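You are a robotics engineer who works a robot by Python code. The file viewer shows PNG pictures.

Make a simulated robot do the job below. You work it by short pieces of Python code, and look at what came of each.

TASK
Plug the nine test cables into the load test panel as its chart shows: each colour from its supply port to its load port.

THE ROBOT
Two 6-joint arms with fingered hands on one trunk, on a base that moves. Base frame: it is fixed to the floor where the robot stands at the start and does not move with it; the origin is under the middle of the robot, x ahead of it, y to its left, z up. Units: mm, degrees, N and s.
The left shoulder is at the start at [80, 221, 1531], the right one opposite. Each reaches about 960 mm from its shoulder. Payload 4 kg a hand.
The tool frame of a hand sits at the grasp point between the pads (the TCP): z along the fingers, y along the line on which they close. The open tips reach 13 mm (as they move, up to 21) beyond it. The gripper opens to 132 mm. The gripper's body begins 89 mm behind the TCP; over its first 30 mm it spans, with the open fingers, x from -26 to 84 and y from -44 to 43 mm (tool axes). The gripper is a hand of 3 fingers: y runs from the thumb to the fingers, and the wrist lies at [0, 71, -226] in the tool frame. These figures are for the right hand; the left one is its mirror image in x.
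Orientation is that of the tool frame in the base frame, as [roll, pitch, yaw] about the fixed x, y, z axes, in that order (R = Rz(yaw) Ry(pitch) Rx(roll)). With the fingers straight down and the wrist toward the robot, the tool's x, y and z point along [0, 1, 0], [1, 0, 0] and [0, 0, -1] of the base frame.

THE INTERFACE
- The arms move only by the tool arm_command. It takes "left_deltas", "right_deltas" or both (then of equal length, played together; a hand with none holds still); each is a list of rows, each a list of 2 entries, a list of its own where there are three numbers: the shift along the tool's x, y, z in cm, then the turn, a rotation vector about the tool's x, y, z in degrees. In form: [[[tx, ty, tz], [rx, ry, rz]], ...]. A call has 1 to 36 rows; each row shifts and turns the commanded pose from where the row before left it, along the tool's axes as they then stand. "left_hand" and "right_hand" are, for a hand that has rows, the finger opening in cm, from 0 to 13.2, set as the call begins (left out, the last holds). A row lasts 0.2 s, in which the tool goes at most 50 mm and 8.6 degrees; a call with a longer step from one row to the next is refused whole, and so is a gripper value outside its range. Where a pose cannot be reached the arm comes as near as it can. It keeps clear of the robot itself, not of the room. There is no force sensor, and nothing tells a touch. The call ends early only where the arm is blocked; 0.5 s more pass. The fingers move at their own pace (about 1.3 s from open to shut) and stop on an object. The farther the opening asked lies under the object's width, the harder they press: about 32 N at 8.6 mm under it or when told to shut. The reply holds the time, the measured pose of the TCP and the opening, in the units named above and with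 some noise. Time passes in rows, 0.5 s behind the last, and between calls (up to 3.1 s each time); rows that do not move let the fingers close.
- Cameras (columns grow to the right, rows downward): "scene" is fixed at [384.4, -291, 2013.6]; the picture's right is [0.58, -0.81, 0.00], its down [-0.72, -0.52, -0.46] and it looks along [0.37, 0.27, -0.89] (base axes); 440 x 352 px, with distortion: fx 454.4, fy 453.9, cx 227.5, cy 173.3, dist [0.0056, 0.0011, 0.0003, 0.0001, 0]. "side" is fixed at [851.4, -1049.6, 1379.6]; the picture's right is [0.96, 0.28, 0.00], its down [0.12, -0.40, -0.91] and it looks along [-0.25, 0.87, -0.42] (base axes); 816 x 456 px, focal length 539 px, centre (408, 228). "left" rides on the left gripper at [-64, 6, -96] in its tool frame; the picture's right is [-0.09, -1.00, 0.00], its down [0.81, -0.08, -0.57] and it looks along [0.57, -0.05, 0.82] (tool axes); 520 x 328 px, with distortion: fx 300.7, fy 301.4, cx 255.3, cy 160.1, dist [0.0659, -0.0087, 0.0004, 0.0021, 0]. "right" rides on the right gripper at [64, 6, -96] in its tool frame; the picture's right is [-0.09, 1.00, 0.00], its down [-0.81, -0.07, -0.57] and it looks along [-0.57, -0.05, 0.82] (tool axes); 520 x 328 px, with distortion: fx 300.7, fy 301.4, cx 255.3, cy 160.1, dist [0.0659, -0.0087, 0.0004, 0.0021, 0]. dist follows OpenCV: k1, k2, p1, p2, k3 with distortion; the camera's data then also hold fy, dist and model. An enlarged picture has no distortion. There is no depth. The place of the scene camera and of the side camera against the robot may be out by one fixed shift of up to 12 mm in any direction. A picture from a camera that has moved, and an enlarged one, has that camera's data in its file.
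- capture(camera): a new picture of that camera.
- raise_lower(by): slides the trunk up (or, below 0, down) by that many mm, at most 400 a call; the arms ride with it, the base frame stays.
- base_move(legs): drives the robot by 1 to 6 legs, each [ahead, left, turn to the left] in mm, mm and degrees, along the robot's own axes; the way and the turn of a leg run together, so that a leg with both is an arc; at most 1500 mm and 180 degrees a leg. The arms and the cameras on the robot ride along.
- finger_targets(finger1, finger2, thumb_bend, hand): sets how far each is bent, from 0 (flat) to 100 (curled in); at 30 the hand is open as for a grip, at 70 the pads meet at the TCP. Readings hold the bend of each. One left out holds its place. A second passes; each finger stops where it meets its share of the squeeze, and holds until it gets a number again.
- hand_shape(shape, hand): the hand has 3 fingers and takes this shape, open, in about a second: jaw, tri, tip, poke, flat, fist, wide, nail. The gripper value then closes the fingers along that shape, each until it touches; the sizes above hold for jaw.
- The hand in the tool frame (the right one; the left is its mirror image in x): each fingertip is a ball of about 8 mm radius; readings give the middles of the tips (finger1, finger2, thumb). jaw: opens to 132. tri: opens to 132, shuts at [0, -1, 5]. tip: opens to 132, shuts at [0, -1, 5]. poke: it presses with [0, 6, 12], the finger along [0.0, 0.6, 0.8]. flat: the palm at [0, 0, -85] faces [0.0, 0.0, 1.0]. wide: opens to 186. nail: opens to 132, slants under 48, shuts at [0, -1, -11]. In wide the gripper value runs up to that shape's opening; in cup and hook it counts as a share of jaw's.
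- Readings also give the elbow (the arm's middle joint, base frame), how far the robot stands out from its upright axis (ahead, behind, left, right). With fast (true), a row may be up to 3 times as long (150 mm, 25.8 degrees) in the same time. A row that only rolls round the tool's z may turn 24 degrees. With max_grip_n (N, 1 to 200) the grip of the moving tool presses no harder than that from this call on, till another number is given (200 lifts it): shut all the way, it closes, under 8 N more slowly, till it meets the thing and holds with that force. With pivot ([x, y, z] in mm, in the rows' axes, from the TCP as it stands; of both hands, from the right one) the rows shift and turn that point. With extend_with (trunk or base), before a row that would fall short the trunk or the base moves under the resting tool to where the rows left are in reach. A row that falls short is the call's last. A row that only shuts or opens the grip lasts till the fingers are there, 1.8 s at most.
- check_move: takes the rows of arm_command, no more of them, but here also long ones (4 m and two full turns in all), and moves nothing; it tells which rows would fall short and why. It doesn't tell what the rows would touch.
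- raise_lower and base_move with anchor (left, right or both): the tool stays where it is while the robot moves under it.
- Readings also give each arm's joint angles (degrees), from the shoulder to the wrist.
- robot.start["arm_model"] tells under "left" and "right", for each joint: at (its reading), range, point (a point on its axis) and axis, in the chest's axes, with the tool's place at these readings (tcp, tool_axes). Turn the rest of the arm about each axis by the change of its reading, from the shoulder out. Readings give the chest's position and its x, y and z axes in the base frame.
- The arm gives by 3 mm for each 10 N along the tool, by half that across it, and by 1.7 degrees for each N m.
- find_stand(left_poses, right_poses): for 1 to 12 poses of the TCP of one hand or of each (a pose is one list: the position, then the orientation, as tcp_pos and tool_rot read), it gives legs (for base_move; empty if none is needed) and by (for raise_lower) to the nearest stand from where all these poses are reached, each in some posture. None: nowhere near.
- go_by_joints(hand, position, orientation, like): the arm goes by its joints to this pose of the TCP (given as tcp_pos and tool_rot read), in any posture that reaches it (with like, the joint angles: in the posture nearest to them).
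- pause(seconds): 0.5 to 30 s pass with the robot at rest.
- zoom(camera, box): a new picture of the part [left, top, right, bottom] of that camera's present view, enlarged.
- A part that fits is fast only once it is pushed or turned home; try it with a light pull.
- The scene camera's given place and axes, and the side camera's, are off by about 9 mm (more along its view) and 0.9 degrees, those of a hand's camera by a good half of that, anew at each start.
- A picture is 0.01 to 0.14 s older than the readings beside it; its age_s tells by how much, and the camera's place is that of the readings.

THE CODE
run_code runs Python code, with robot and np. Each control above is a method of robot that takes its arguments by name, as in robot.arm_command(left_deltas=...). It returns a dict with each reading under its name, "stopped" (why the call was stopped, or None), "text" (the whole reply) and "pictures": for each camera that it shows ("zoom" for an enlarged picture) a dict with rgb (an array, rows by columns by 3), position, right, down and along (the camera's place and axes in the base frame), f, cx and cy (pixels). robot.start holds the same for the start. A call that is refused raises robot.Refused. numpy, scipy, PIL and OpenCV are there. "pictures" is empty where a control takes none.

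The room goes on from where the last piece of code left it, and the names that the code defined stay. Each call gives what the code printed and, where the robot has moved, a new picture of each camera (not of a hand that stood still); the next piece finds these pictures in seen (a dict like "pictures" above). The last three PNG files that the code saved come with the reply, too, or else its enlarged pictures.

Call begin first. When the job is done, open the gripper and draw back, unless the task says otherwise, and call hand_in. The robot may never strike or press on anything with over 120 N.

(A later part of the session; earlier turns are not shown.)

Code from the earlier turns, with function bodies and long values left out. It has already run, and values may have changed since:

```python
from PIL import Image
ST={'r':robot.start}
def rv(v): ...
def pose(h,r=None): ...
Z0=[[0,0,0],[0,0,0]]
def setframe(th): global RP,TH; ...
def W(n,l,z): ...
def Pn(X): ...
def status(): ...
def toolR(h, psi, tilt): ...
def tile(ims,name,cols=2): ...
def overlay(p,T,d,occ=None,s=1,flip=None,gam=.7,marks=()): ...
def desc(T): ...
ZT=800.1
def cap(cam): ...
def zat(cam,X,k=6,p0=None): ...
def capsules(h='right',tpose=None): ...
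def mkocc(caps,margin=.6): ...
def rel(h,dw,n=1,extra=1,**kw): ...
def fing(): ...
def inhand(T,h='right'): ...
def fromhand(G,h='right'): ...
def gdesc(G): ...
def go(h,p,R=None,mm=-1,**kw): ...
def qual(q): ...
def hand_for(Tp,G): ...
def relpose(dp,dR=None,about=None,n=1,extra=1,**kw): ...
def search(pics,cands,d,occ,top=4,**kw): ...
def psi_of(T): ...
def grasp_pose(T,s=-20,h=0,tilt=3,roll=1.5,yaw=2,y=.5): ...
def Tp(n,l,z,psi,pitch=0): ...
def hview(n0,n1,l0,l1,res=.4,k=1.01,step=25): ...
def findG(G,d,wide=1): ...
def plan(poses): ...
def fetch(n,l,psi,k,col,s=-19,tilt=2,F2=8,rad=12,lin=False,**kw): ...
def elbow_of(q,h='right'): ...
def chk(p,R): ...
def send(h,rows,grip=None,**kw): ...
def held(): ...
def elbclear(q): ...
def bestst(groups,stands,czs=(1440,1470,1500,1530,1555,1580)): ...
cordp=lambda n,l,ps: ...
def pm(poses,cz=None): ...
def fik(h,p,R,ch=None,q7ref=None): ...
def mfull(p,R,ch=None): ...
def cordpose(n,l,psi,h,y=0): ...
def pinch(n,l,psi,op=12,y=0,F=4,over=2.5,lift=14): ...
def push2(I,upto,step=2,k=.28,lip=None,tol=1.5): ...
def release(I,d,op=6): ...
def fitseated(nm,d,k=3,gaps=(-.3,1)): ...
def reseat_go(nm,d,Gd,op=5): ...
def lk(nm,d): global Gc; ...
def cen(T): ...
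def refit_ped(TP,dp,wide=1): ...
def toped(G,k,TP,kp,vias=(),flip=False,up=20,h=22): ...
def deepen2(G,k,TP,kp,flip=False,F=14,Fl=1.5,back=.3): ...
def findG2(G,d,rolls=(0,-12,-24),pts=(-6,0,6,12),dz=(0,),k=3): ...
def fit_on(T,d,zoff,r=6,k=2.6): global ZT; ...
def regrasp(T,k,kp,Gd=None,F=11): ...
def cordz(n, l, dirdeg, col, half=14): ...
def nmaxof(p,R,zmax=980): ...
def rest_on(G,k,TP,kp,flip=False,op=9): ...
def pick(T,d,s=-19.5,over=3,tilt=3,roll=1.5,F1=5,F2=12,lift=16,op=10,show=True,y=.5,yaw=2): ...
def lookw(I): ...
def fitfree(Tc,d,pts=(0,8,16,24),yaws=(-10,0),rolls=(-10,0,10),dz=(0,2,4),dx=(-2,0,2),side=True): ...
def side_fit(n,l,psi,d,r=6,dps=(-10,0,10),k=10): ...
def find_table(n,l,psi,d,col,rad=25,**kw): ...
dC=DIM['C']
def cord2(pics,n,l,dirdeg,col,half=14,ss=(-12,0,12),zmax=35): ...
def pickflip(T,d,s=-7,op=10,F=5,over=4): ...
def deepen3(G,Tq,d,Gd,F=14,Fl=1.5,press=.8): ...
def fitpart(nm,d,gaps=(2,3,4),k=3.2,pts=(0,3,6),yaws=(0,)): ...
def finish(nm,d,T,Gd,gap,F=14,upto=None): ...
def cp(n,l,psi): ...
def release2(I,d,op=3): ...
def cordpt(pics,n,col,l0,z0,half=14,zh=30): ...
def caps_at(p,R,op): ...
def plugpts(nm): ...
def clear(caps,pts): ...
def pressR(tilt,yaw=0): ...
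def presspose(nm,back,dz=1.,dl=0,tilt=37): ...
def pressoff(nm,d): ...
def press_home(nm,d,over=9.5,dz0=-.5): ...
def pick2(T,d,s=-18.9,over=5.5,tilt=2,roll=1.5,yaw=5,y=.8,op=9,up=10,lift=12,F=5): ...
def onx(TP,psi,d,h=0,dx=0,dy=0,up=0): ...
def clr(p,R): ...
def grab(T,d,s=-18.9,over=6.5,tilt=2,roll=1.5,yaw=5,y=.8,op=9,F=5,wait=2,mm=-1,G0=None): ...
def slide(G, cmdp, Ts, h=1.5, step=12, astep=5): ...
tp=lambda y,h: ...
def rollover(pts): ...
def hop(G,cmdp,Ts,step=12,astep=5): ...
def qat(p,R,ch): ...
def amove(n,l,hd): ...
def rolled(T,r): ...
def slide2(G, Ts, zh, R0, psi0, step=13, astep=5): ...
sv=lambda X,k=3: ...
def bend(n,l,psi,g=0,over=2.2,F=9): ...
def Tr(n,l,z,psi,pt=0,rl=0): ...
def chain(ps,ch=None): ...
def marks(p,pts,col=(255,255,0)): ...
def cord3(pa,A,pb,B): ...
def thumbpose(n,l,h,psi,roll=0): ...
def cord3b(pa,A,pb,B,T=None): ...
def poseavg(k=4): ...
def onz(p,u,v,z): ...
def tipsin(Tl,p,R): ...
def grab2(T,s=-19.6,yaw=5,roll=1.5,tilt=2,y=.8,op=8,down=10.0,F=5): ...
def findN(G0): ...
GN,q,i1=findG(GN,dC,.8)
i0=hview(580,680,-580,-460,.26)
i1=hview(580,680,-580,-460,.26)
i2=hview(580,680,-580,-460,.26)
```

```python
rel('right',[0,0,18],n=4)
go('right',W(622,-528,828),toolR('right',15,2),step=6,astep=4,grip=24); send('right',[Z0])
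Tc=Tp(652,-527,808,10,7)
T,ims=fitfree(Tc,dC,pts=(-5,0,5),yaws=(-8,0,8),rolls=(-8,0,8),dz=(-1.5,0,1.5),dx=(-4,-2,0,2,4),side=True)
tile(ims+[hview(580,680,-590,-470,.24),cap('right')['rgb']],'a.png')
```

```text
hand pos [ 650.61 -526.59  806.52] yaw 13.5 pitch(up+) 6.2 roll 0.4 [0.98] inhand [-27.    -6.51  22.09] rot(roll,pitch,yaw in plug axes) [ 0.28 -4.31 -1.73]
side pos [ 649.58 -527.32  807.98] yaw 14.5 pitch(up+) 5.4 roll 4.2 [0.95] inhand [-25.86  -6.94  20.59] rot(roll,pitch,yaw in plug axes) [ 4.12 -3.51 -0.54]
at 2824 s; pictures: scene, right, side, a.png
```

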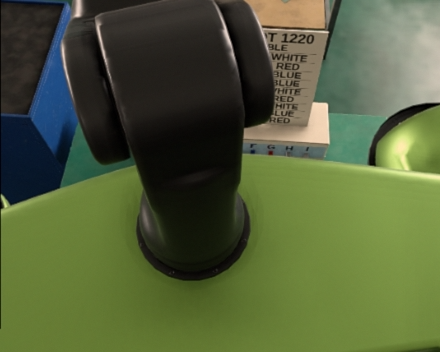

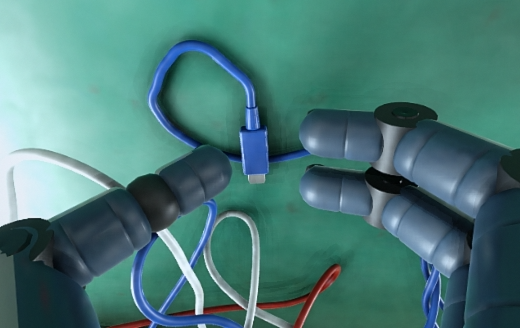

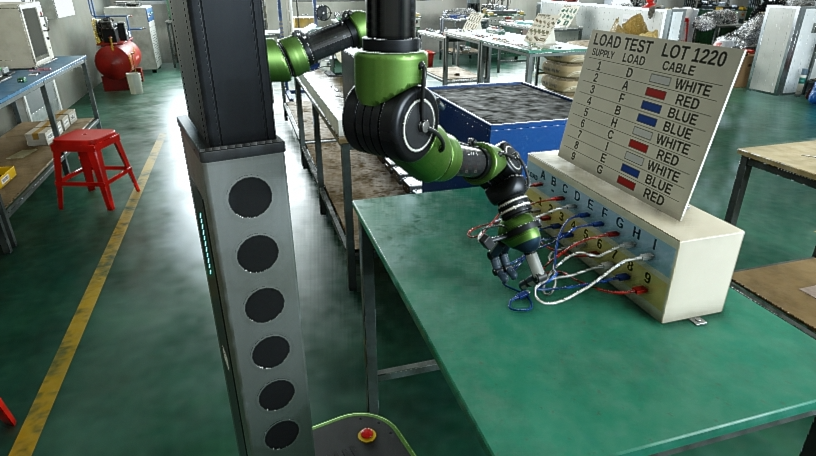

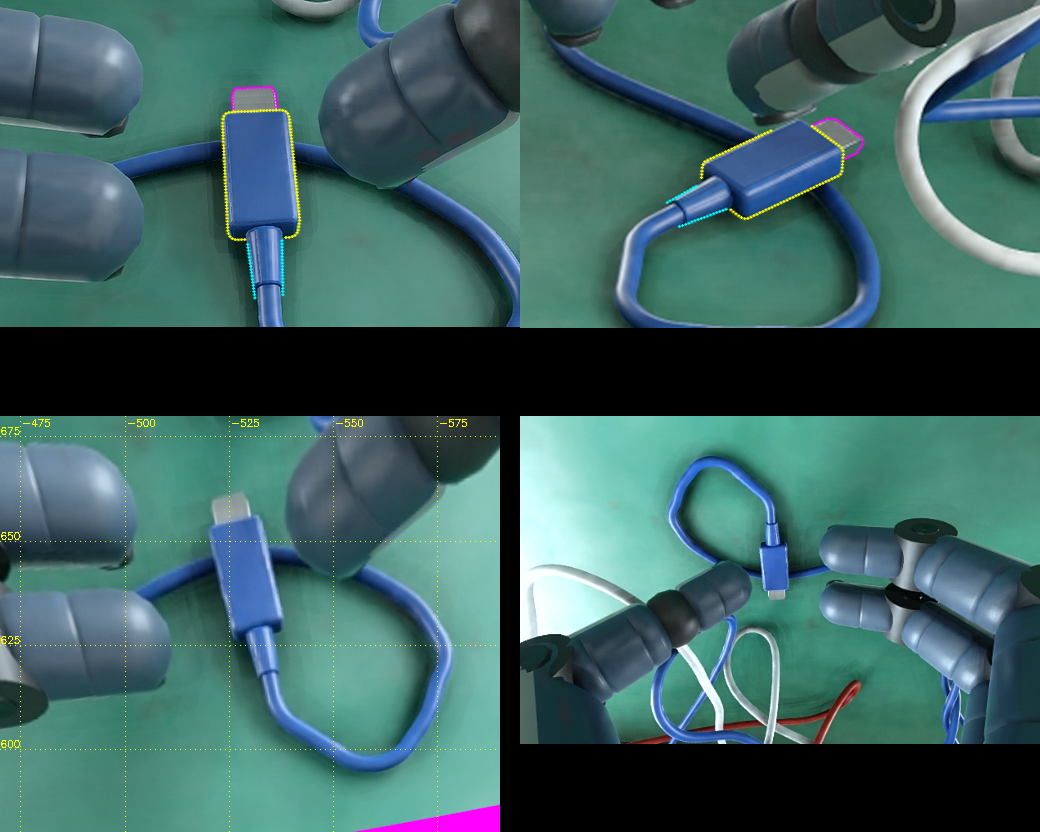

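```python
rel('right',[0,0,6],n=1,extra=0)
ps_=[(W(585,-515,840),toolR('right',0,2)@rv([-3,0,0])),(W(570,-505,845),toolR('right',-50,2)@rv([-8,0,0])),(W(570,-510,850),toolR('right',-110,2)@rv([-6,0,0])),(W(580,-545,845),toolR('right',-170,2)),cordpose(598,-568,160,26,1.5),cordpose(611,-573,160,16,1.5)]
print(chain(ps_))
for i,(p,R) in enumerate(ps_): go('right',p,R,step=18 if i<4 else 8,astep=7.5,**({'grip':13} if i==1 else {}))
send('right',[Z0]*2)
tile([hview(570,670,-610,-490,.24),cap('right')['rgb'],sv(W(625,-550,810),5)],'a.png')
```

```text
[19, 9, 7, 15, 8, 8]
at 2836 s; pictures: scene, right, side, a.png
```

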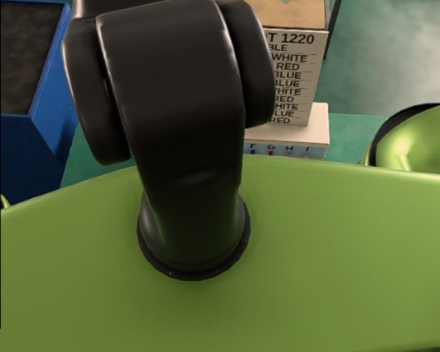

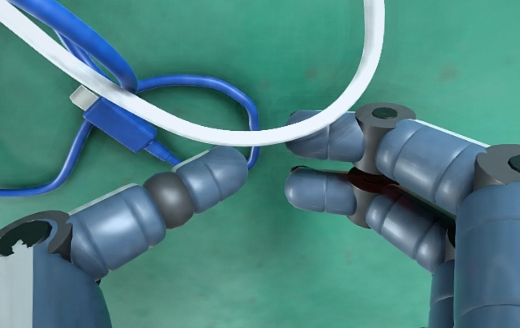

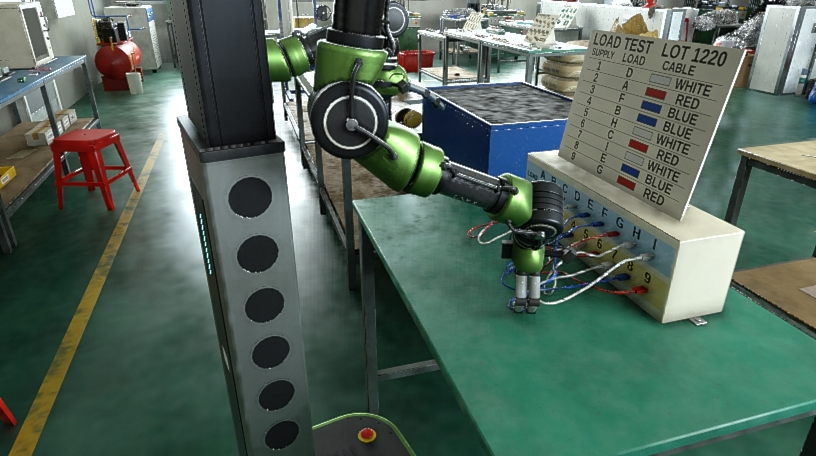

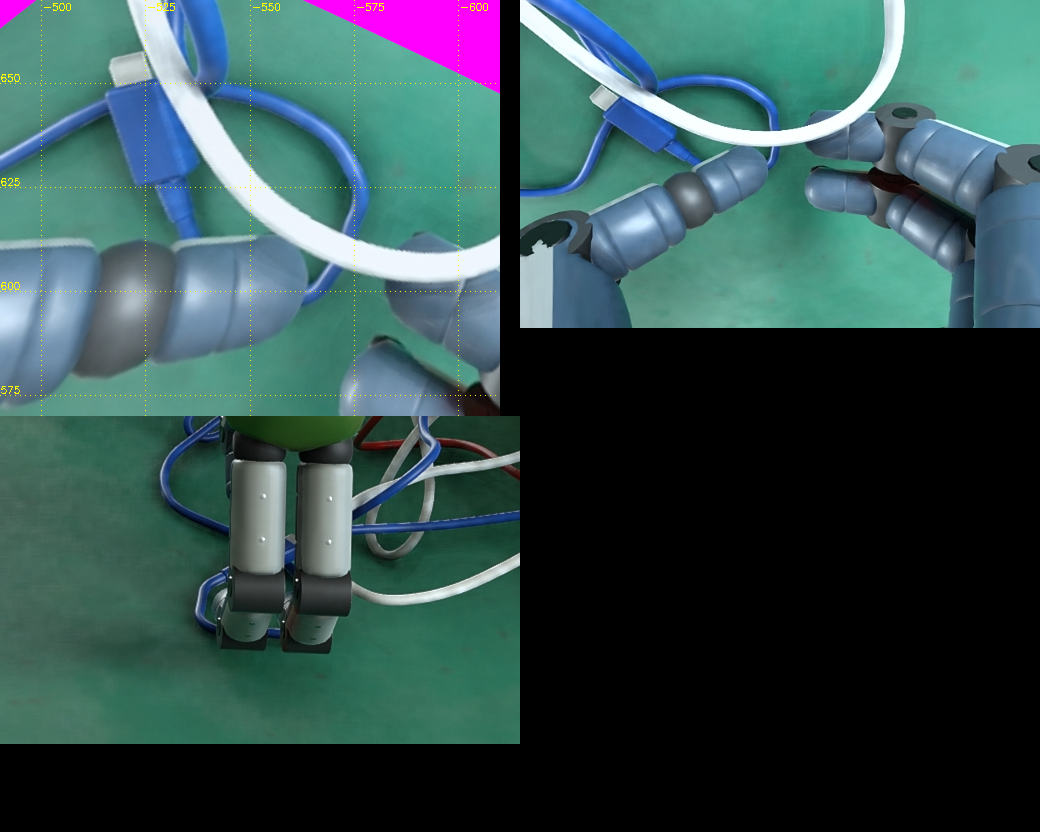

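```python
z=pose('right')[0][2]; rel('right',[0,0,-(z-795.7)],n=5); print(Pn(pose('right')[0]),fing())
send('right',[Z0]*5,grip=0,max_grip_n=8); print(fing()); i0=cap('right')['rgb']
rel('right',[0,0,2.5],n=1,extra=0); relpose(W(-32,14,0),rv([0,0,-10]),n=6); print(Pn(pose('right')[0]))
tile([i0,cap('right')['rgb'],hview(550,650,-590,-470,.24),sv(W(600,-530,810),5)],'a.png')
```

```text
[ 609.83 -575.12  796.9 ] w 12.9 tips [[11.6, 14.2, -11.6], [-12.0, 14.0, -11.2], [-0.1, -15.4, -13.1]]
w 0.1 tips [[11.5, 3.8, -10.1], [-11.6, 2.9, -9.9], [-0.1, -5.5, -12.1]]
[ 578.15 -561.43  798.3 ]
at 2842 s; pictures: scene, right, side, a.png
```

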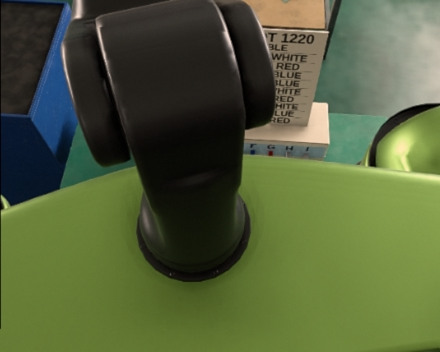

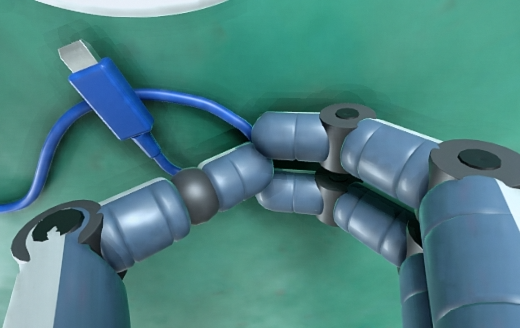

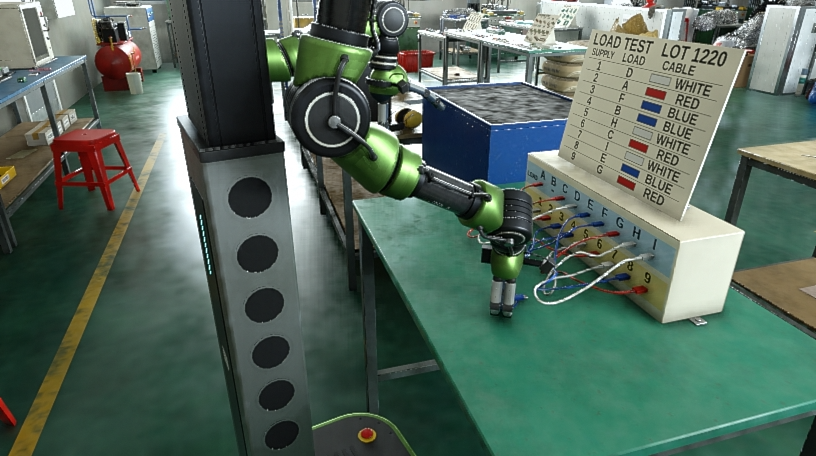

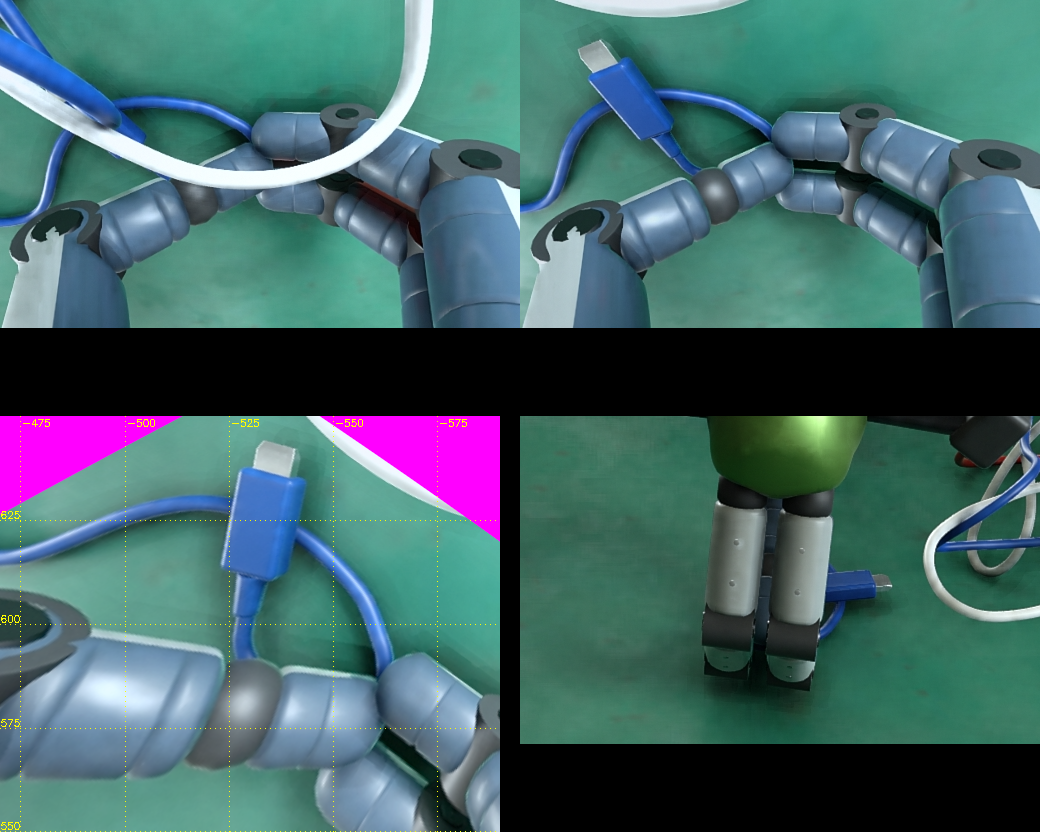

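```python
import inspect
status()
a=cap('right'); b=sv(W(610,-545,810),3); c=zat('scene',W(620,-545,803),3)['rgb']; d_=hview(540,700,-620,-460,.35)
tile([a['rgb'],b,c,d_],'a.png')
```

```text
left [ 524.16 -165.82 1071.6 ] [147.5, -0.2, 128.9] w 131.8 q [-4.9, -29.1, 0.0, 136.9, -0.2, -115.4, -0.2]
right [ 578.15 -561.43  798.3 ] [180.0, 0.9, 2.1] w 0.1 q [10.1, -22.0, 0.0, 84.5, 46.3, -49.8, 95.0]
base [433.4, -236.4, 43.9] chest [433.1, -232.0, 1577.6] t 2841.6
at 2842 s; pictures: a.png
```

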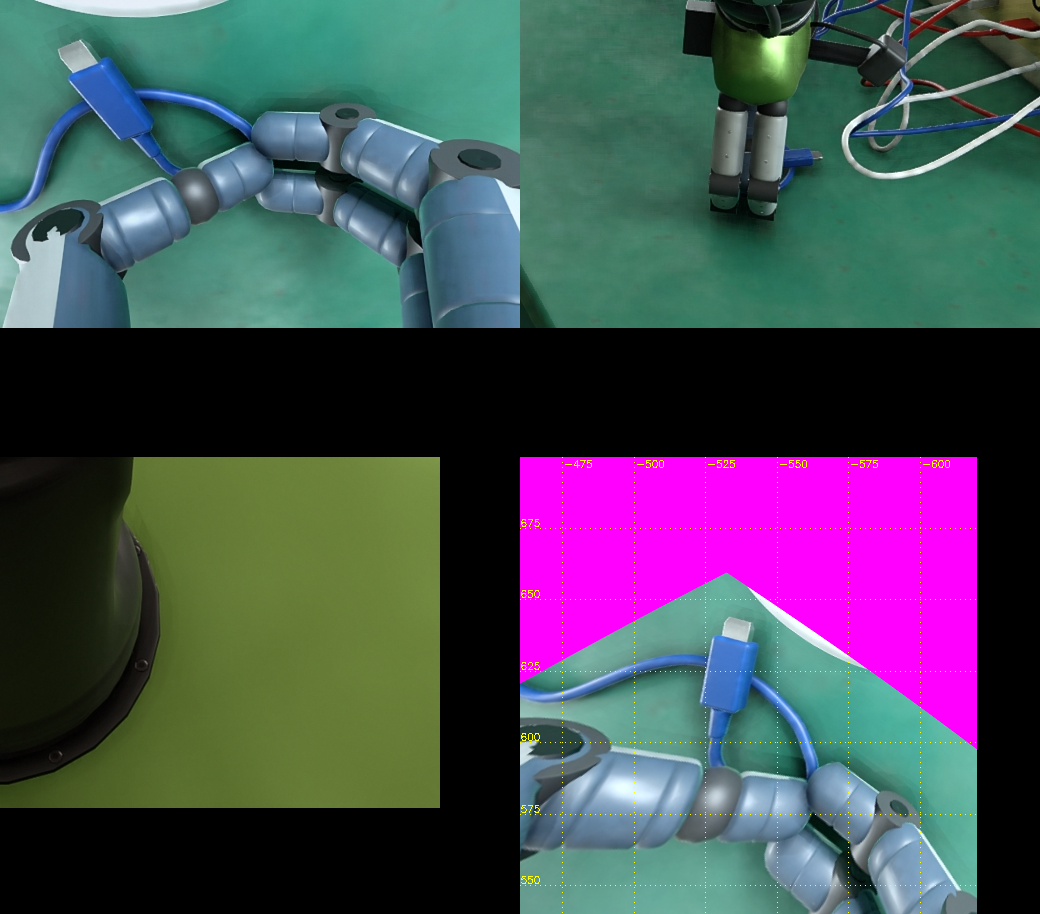

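```python
p0,R0=pose('right')
print(chain([(p0,rv([0,0,-a])@R0) for a in (8,16,24,32)]))
relpose(np.zeros(3),rv([0,0,-12]),n=6); send('right',[Z0])
print(Pn(pose('right')[0]),fing())
a=cap('right'); d_=hview(540,700,-620,-460,.35); b=sv(W(610,-545,810),5)
tile([a['rgb'],b,d_],'a.png')
```

```text
[10, 12, 14, 10]
[ 576.2  -561.15  799.2 ] w 0.1 tips [[11.5, 3.8, -10.1], [-11.6, 2.9, -9.9], [-0.1, -5.5, -12.1]]
at 2844 s; pictures: scene, right, side, a.png
```

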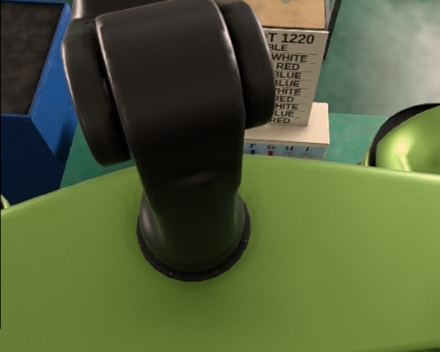

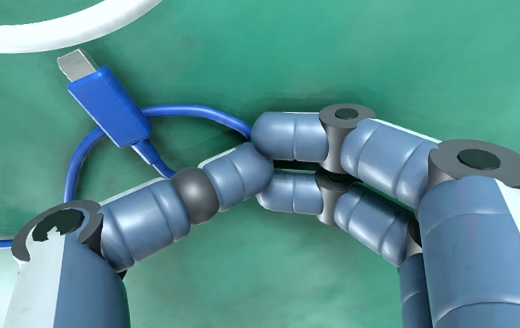

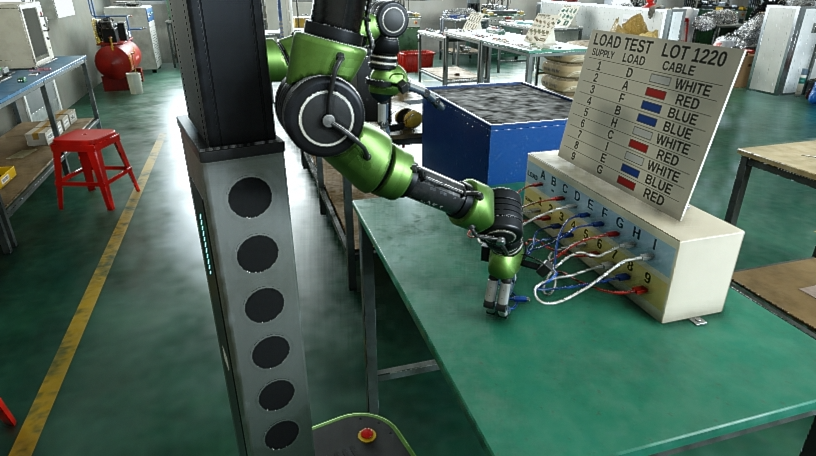

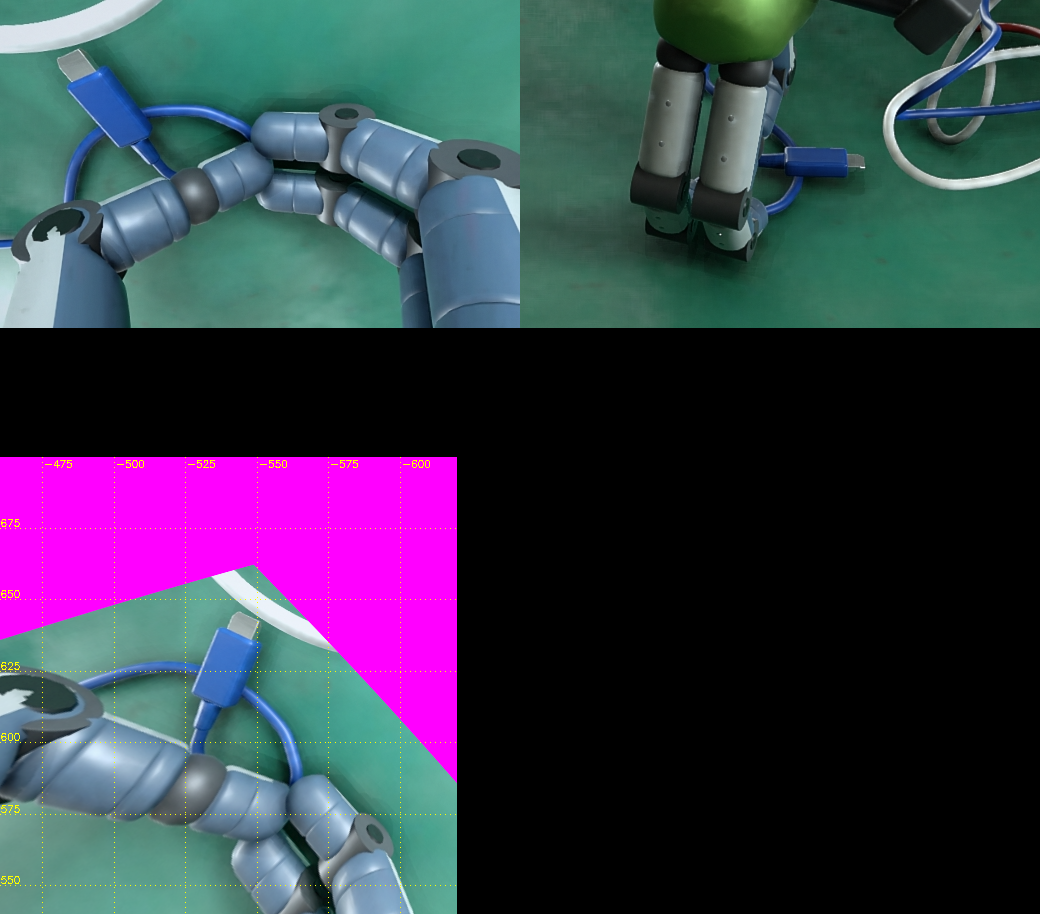

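```python
relpose(W(0,0,-.6),rv([0,0,-12]),n=6); send('right',[Z0])
print(Pn(pose('right')[0]),fing(),ST['r']['right_joints'] if 'right_joints' in ST['r'] else '')
a=cap('right'); d_=hview(540,700,-620,-460,.35); b=sv(W(610,-545,810),5)
tile([a['rgb'],b,d_],'a.png')
```

```text
[ 577.91 -561.99  798.4 ] w 0.1 tips [[11.5, 3.8, -10.1], [-11.6, 2.9, -9.9], [-0.1, -5.5, -12.1]]
at 2846 s; pictures: scene, right, side, a.png
```

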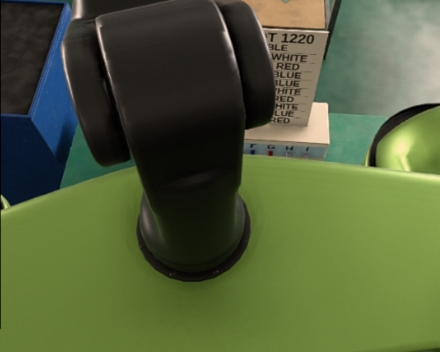

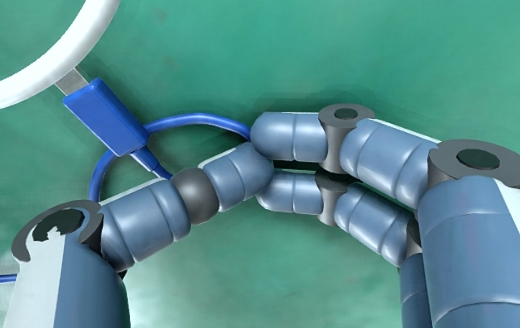

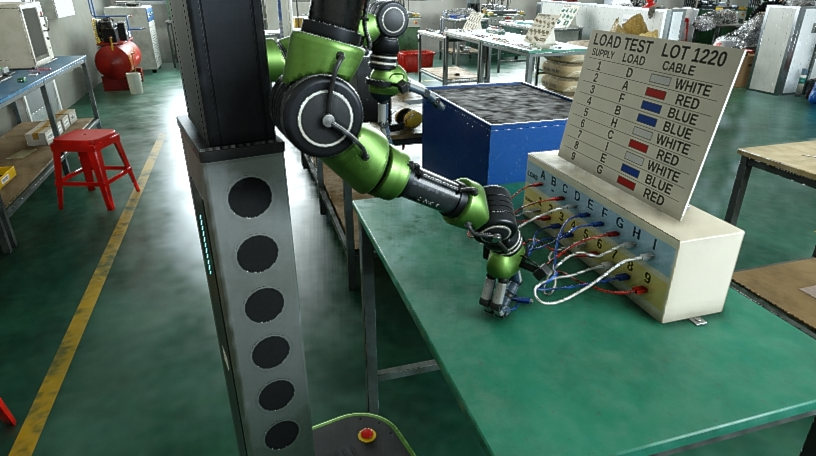

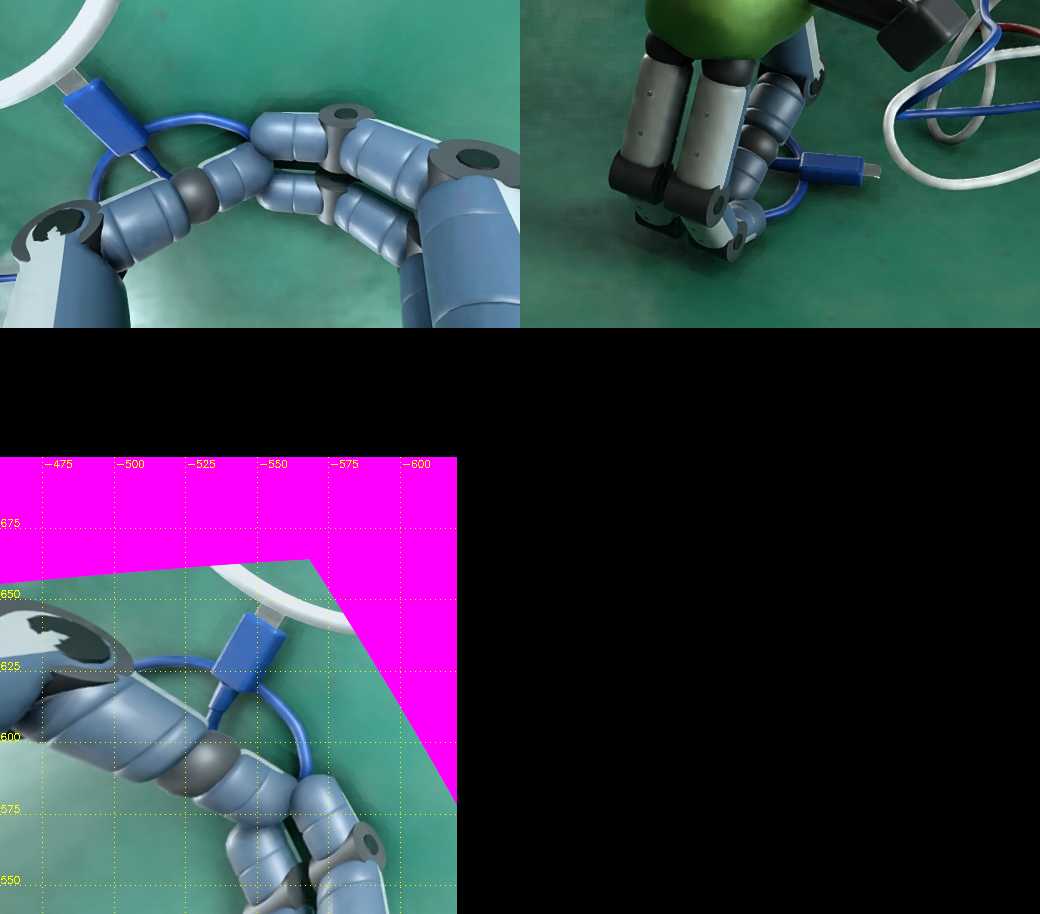

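```python
relpose(W(0,0,-1.0),rv([0,0,-4]),n=3); send('right',[Z0])
print(Pn(pose('right')[0]),fing())
i0=hview(560,680,-600,-480,.3)
send('right',[Z0]*3,grip=0,max_grip_n=1)
i1=hview(560,680,-600,-480,.3)
send('right',[Z0]*3,grip=12,max_grip_n=200)
i2=hview(560,680,-600,-480,.3)
rel('right',[0,0,26],n=4)
i3=hview(560,680,-600,-480,.3)
tile([i0,i1,i2,i3],'a.png')
```

```text
[ 578.04 -561.6   798.3 ] w 0.1 tips [[11.5, 3.8, -10.1], [-11.6, 2.9, -9.9], [-0.1, -5.5, -12.1]]
at 2851 s; pictures: scene, right, side, a.png
```

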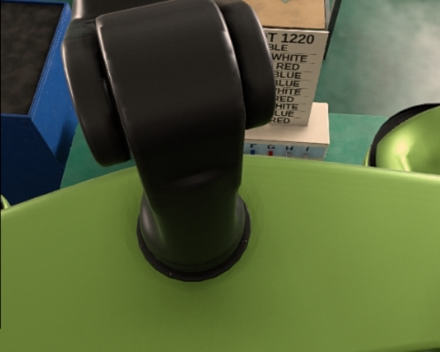

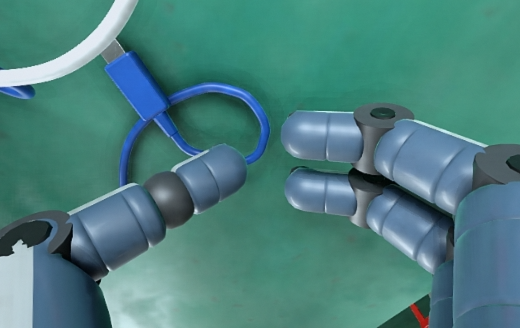

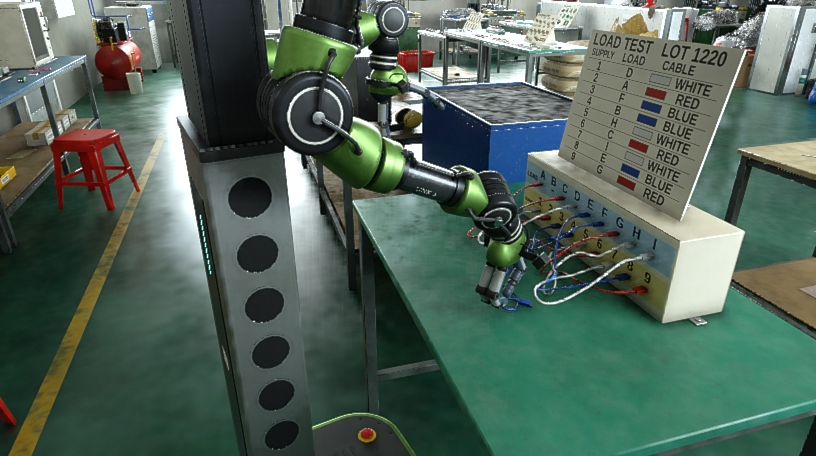

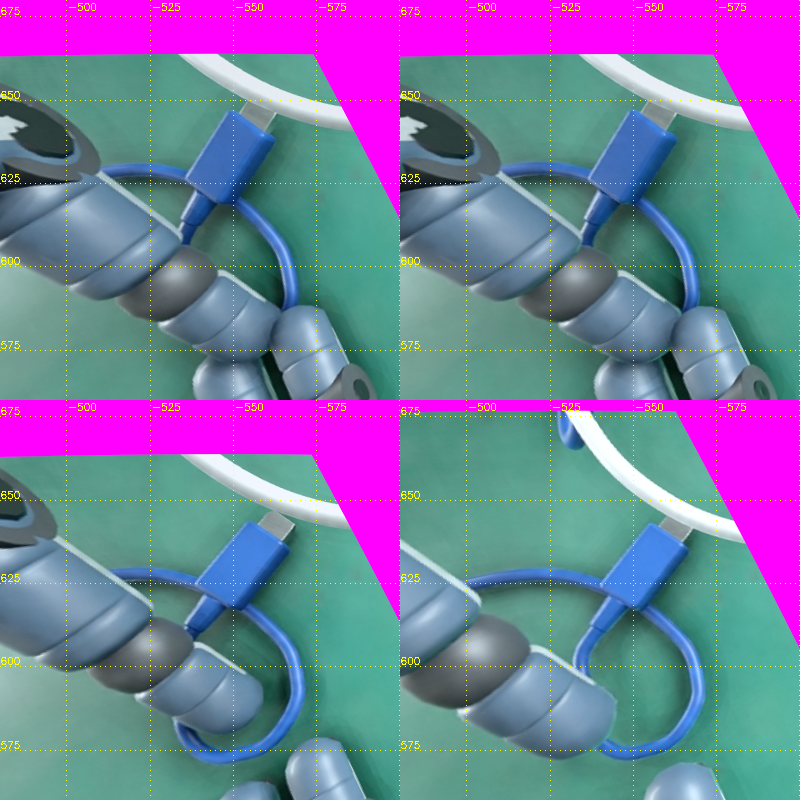

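```python
def hp(n,l,z,psi,rl=0,tilt=1): return W(n,l,z),toolR('right',psi,tilt)@rv([rl,0,0])
for rl in (0,-6,6):
    ps=[hp(570,-540,846,-230),hp(570,-535,846,-170),hp(572,-530,846,-110,rl),hp(585,-528,846,-60,rl),hp(605,-534,840,-33,rl*.5)]
    print(rl,chain(ps))
```

```text
0 [16, 16, 8, 1, 1]
-6 [16, 16, 13, 6, 6]
6 [16, 16, 3, -3, -3]
at 2851 s; pictures: none, as the robot has not moved
```

```python
rl=-6
for p,R in [hp(570,-540,846,-230),hp(570,-535,846,-170),hp(572,-530,846,-110,rl),hp(585,-528,846,-60,rl),hp(612,-538,832,-33,-2)]:
    go('right',p,R,step=15,astep=7,grip=20)
send('right',[Z0]); print(Pn(pose('right')[0]))
Tc=Tr(638,-559,ZT+4,-37,-6)
T,ims=fitfree(Tc,dC,pts=(-4,0,4,8),yaws=(-5,0,5),rolls=(-6,0,6),dz=(-1,1),dx=(-2,0,2))
tile(ims+[hview(560,680,-600,-480,.3)],'a.png')
```

```text
[ 612.93 -538.67  832.2 ]
hand pos [ 641.94 -564.35  796.95] yaw -34.0 pitch(up+) -5.4 roll -1.0 [0.64] inhand [-37.78  -6.79  35.64] rot(roll,pitch,yaw in plug axes) [-2.83  6.3  -0.83]
side pos [ 637.83 -562.36  803.98] yaw -33.2 pitch(up+) -9.2 roll 1.6 [0.94] inhand [-33.36  -7.14  28.53] rot(roll,pitch,yaw in plug axes) [-0.28 10.04 -0.35]
at 2861 s; pictures: scene, right, side, a.png
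```

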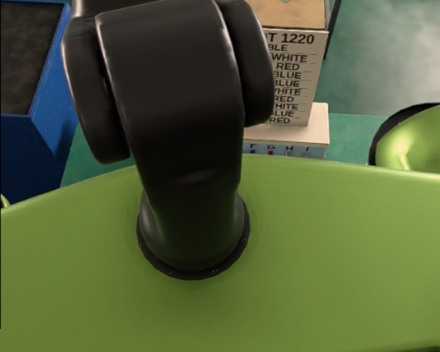

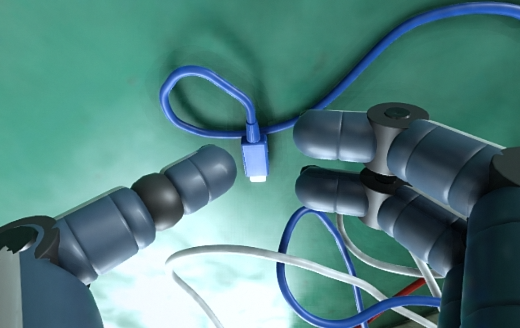

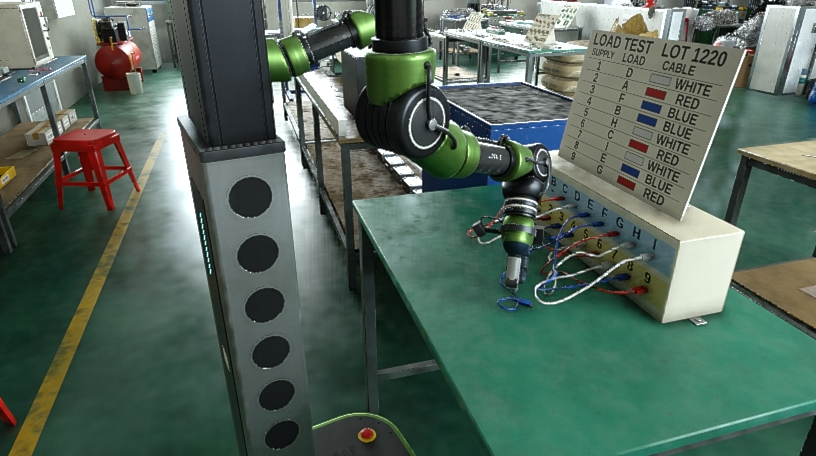

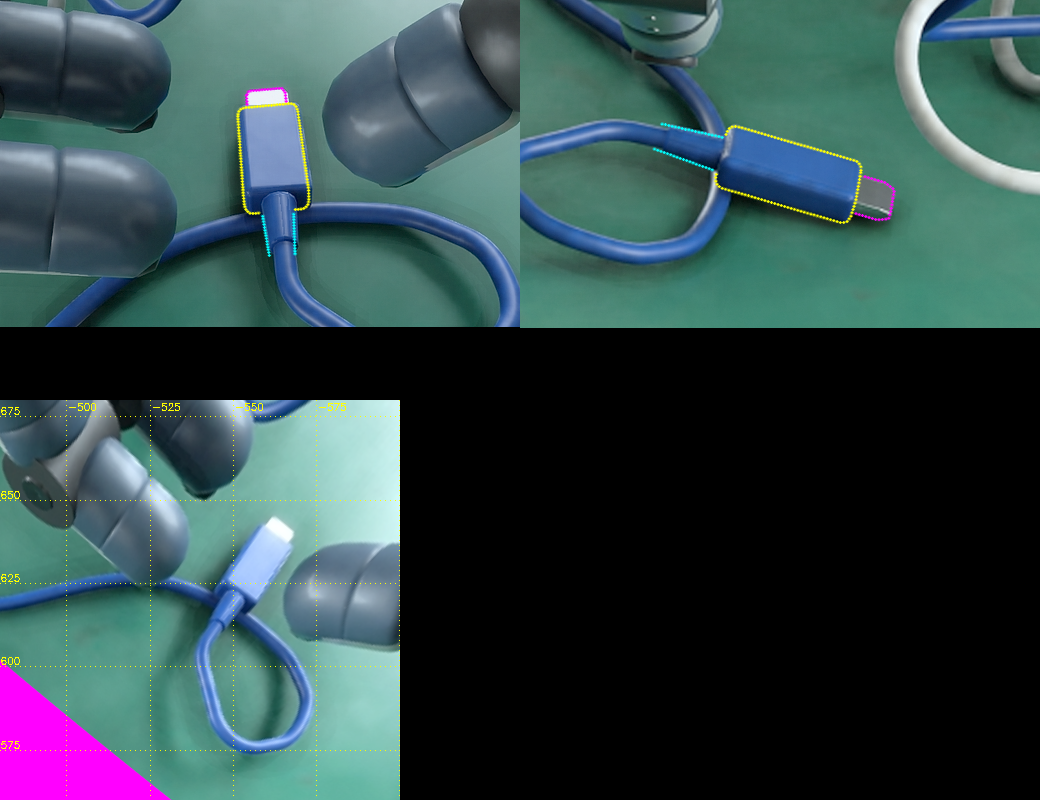

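```python
T0=Tr(637.5,-561.5,803.4,-33.5,-9)
go('right',*grasp_pose((T0[0],RP@rv([0,0,-33.5])),-19,19,1,0,3,.8),step=8,grip=dC['W']+9); send('right',[Z0]*2)
X=T0[0]+T0[1]@[-14,0,0]; pc=zat('right',X,2.6); oc=mkocc(capsules())
c=[(T0[0]+T0[1]@[x,y,0],T0[1]@rv([r_,pt,yw])) for x in (-2,0,2) for y in (-2,0,2) for r_ in (-4,4) for pt in (-2,2) for yw in (-3,0,3)]
T,_,q=search([pc],c,dC,oc,top=6,prior=(.2,.05)); print(desc(T),qual(q),gdesc(inhand(T)))
ps=zat('side',X,11); T2,_,q2=search([pc,ps],[T,T0],dC,oc,top=2,prior=(.05,.02)); print(desc(T2),qual(q2))
pw=zat('right',X,1.8); PW=pw
tile([overlay(pc,T,dC,oc),overlay(ps,T2,dC,oc)[64:392,148:668],pw['rgb']],'a.png')
print(Pn(pose('right')[0]),fing())
```

```text
pos [ 639.14 -561.87  803.87] yaw -34.0 pitch(up+) -9.1 roll 2.1 [1.0] inhand [-20.13  -0.8   14.45] rot(roll,pitch,yaw in plug axes) [ 2.21 10.24 -3.72]
pos [ 639.54 -562.18  803.22] yaw -34.1 pitch(up+) -8.3 roll 1.2 [0.98, 0.63]
[ 621.93 -550.83  817.9 ] w 21.8 tips [[11.8, 18.6, -11.5], [-11.9, 19.9, -11.3], [-0.4, -19.5, -11.8]]
at 2863 s; pictures: scene, right, side, a.png
```

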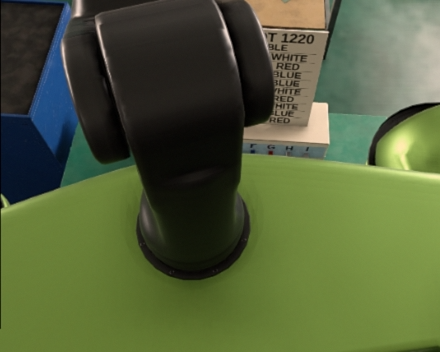

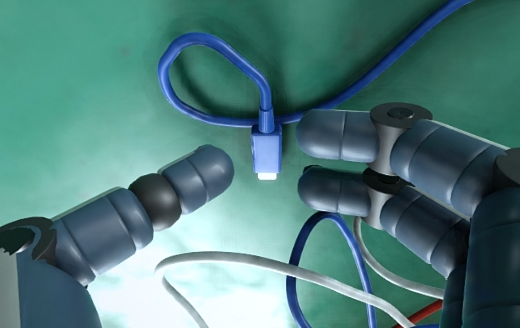

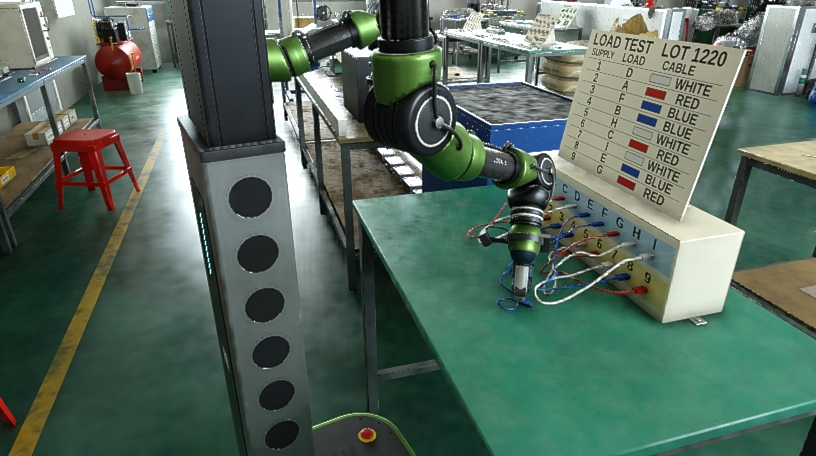

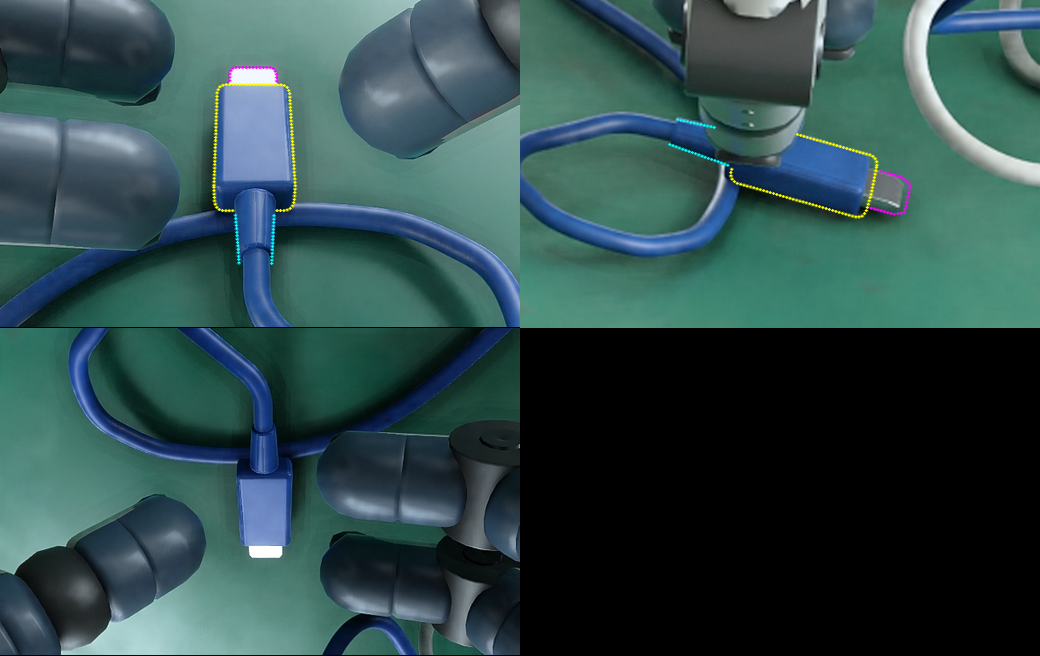

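```python
Tl=(T[0]*[1,1,0]+[0,0,ZT+3.25],RP@rv([0,0,psi_of(T)]))
for u,v in [(100,92),(130,112),(160,123),(200,128),(238,127),(290,122),(320,116),(400,88),(450,50)]:
    print((u,v),[(Tl[1].T@(onz(PW,u,v,z)-Tl[0]))[:2].round(1) for z in (802.3,804,806)])
ps=zat('side',W(605,-548,805),8)
Image.fromarray(ps['rgb']).save('a.png')
for s_ in (-17,-18):
  for yw in (3,6):
    p,R=grasp_pose(Tl,s_,-2,1,1.5,yw,.8); print(s_,yw,Pn(p),tipsin(Tl,p,R),gdesc((R.T@(T[0]-p),R.T@T[1])))
```

```text
(100, 92) [array([-33. , -36.1]), array([-33.8, -35.6]), array([-34.7, -34.9])]
(130, 112) [array([-27.9, -30.2]), array([-28.8, -29.8]), array([-29.8, -29.3])]
(160, 123) [array([-24.9, -23.8]), array([-25.8, -23.4]), array([-26.9, -23. ])]
(200, 128) [array([-23.3, -14.7]), array([-24.3, -14.5]), array([-25.4, -14.3])]
(238, 127) [array([-23.3,  -5.9]), array([-24.3,  -5.9]), array([-25.4,  -5.8])]
(290, 122) [array([-24.3,   6. ]), array([-25.2,   5.9]), array([-26.3,   5.8])]
(320, 116) [array([-25.6,  12.8]), array([-26.5,  12.6]), array([-27.5,  12.3])]
(400, 88) [array([-31.9,  30. ]), array([-32.7,  29.5]), array([-33.6,  29. ])]
(450, 50) [array([-40.2,  39.3]), array([-40.9,  38.7]), array([-41.7,  38. ])]
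-17 3 [ 625.5  -551.76  796.1 ] [array([-29.9,  19. ,   6.8]), array([-6.3, 21.5,  7. ]), array([-15.8, -18.4,   8.3])] inhand [-17.03  -1.83  -7.43] rot(roll,pitch,yaw in plug axes) [ 3.77 10.1  -3.05]
-17 6 [ 625.51 -551.76  796.1 ] [array([-30.9,  18.3,   6.8]), array([-7.4, 22.1,  7. ]), array([-14.8, -18.3,   8.3])] inhand [-16.92  -2.72  -7.41] rot(roll,pitch,yaw in plug axes) [ 3.98 10.08 -6.04]
-18 3 [ 624.67 -551.2   796.1 ] [array([-30.9,  19. ,   6.8]), array([-7.3, 21.5,  7. ]), array([-16.8, -18.4,   8.3])] inhand [-18.03  -1.88  -7.41] rot(roll,pitch,yaw in plug axes) [ 3.77 10.1  -3.05]
-18 6 [ 624.68 -551.2   796.1 ] [array([-31.9,  18.3,   6.8]), array([-8.4, 22.1,  7. ]), array([-15.8, -18.3,   8.3])] inhand [-17.92  -2.82  -7.39] rot(roll,pitch,yaw in plug axes) [ 3.98 10.08 -6.04]
at 2863 s; pictures: a.png
```

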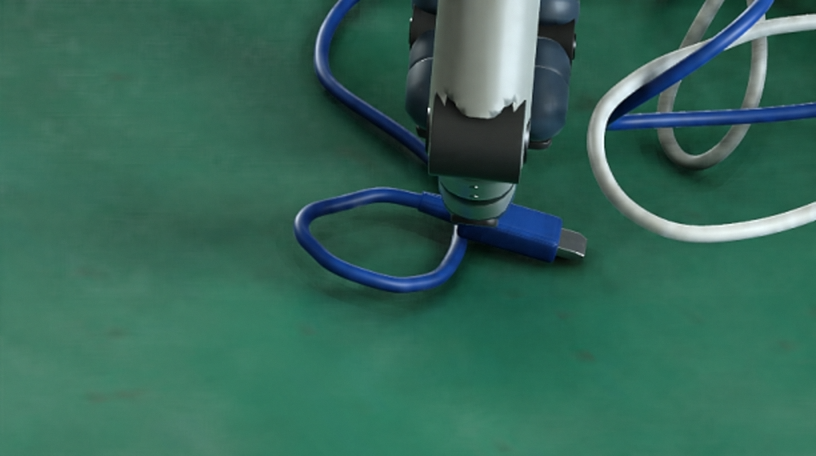

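```python
def refit(T,k=2.8,pr=(.2,.05)):
    X=T[0]+T[1]@[-14,0,0]; pc=zat('right',X,k); oc=mkocc(capsules())
    c=[(T[0]+T[1]@[x,y,0],T[1]@rv([r_,0,yw])) for x in (-1.2,0,1.2) for y in (-1.2,0,1.2) for r_ in (-3,3) for yw in (-3,0,3)]+[T]
    T,_,q=search([pc],c,dC,oc,top=4,prior=pr); print(desc(T),qual(q),gdesc(inhand(T))); return T,qual(q)[0],overlay(pc,T,dC,oc)
GP=dict(s=-20,tilt=-3,roll=1.2,yaw=10,y=-.2)
ps=[grasp_pose(Tl,h=h,**GP) for h in (10,-2)]; print(chain(ps))
go('right',*ps[0],step=6,grip=17.5); send('right',[Z0]*2)
T,q,i0=refit(T); Tl=(T[0]*[1,1,0]+[0,0,ZT+3.25],RP@rv([0,0,psi_of(T)]))
p,R=grasp_pose(Tl,h=-1,**GP); print(Pn(p),tipsin(Tl,p,R),fing()); print('now',Pn(pose('right')[0]),tipsin(Tl,*pose('right')))
tile([i0,sv(T[0]+T[1]@[-14,0,0],10)],'a.png')
```

```text
[13, 15]
pos [ 638.89 -562.95  803.  ] yaw -33.9 pitch(up+) -9.1 roll 1.9 [1.0] inhand [-19.92  -3.56   3.82] rot(roll,pitch,yaw in plug axes) [ 4.44  5.98 -9.86]
[ 622.06 -551.96  797.1 ] [array([-34.1,  14.4,   6.7]), array([-11.2,  19.1,   6.9]), array([-16.6, -17.5,   9.6])] w 17.1 tips [[11.7, 16.7, -9.4], [-11.6, 17.3, -10.9], [0.2, -17.8, -12.2]]
now [ 622.39 -551.6   807.8 ] [array([-34. ,  15. ,  17.3]), array([-11.1,  19.6,  17.5]), array([-16.5, -16.9,  20.4])]
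at 2864 s; pictures: scene, right, side, a.png
```

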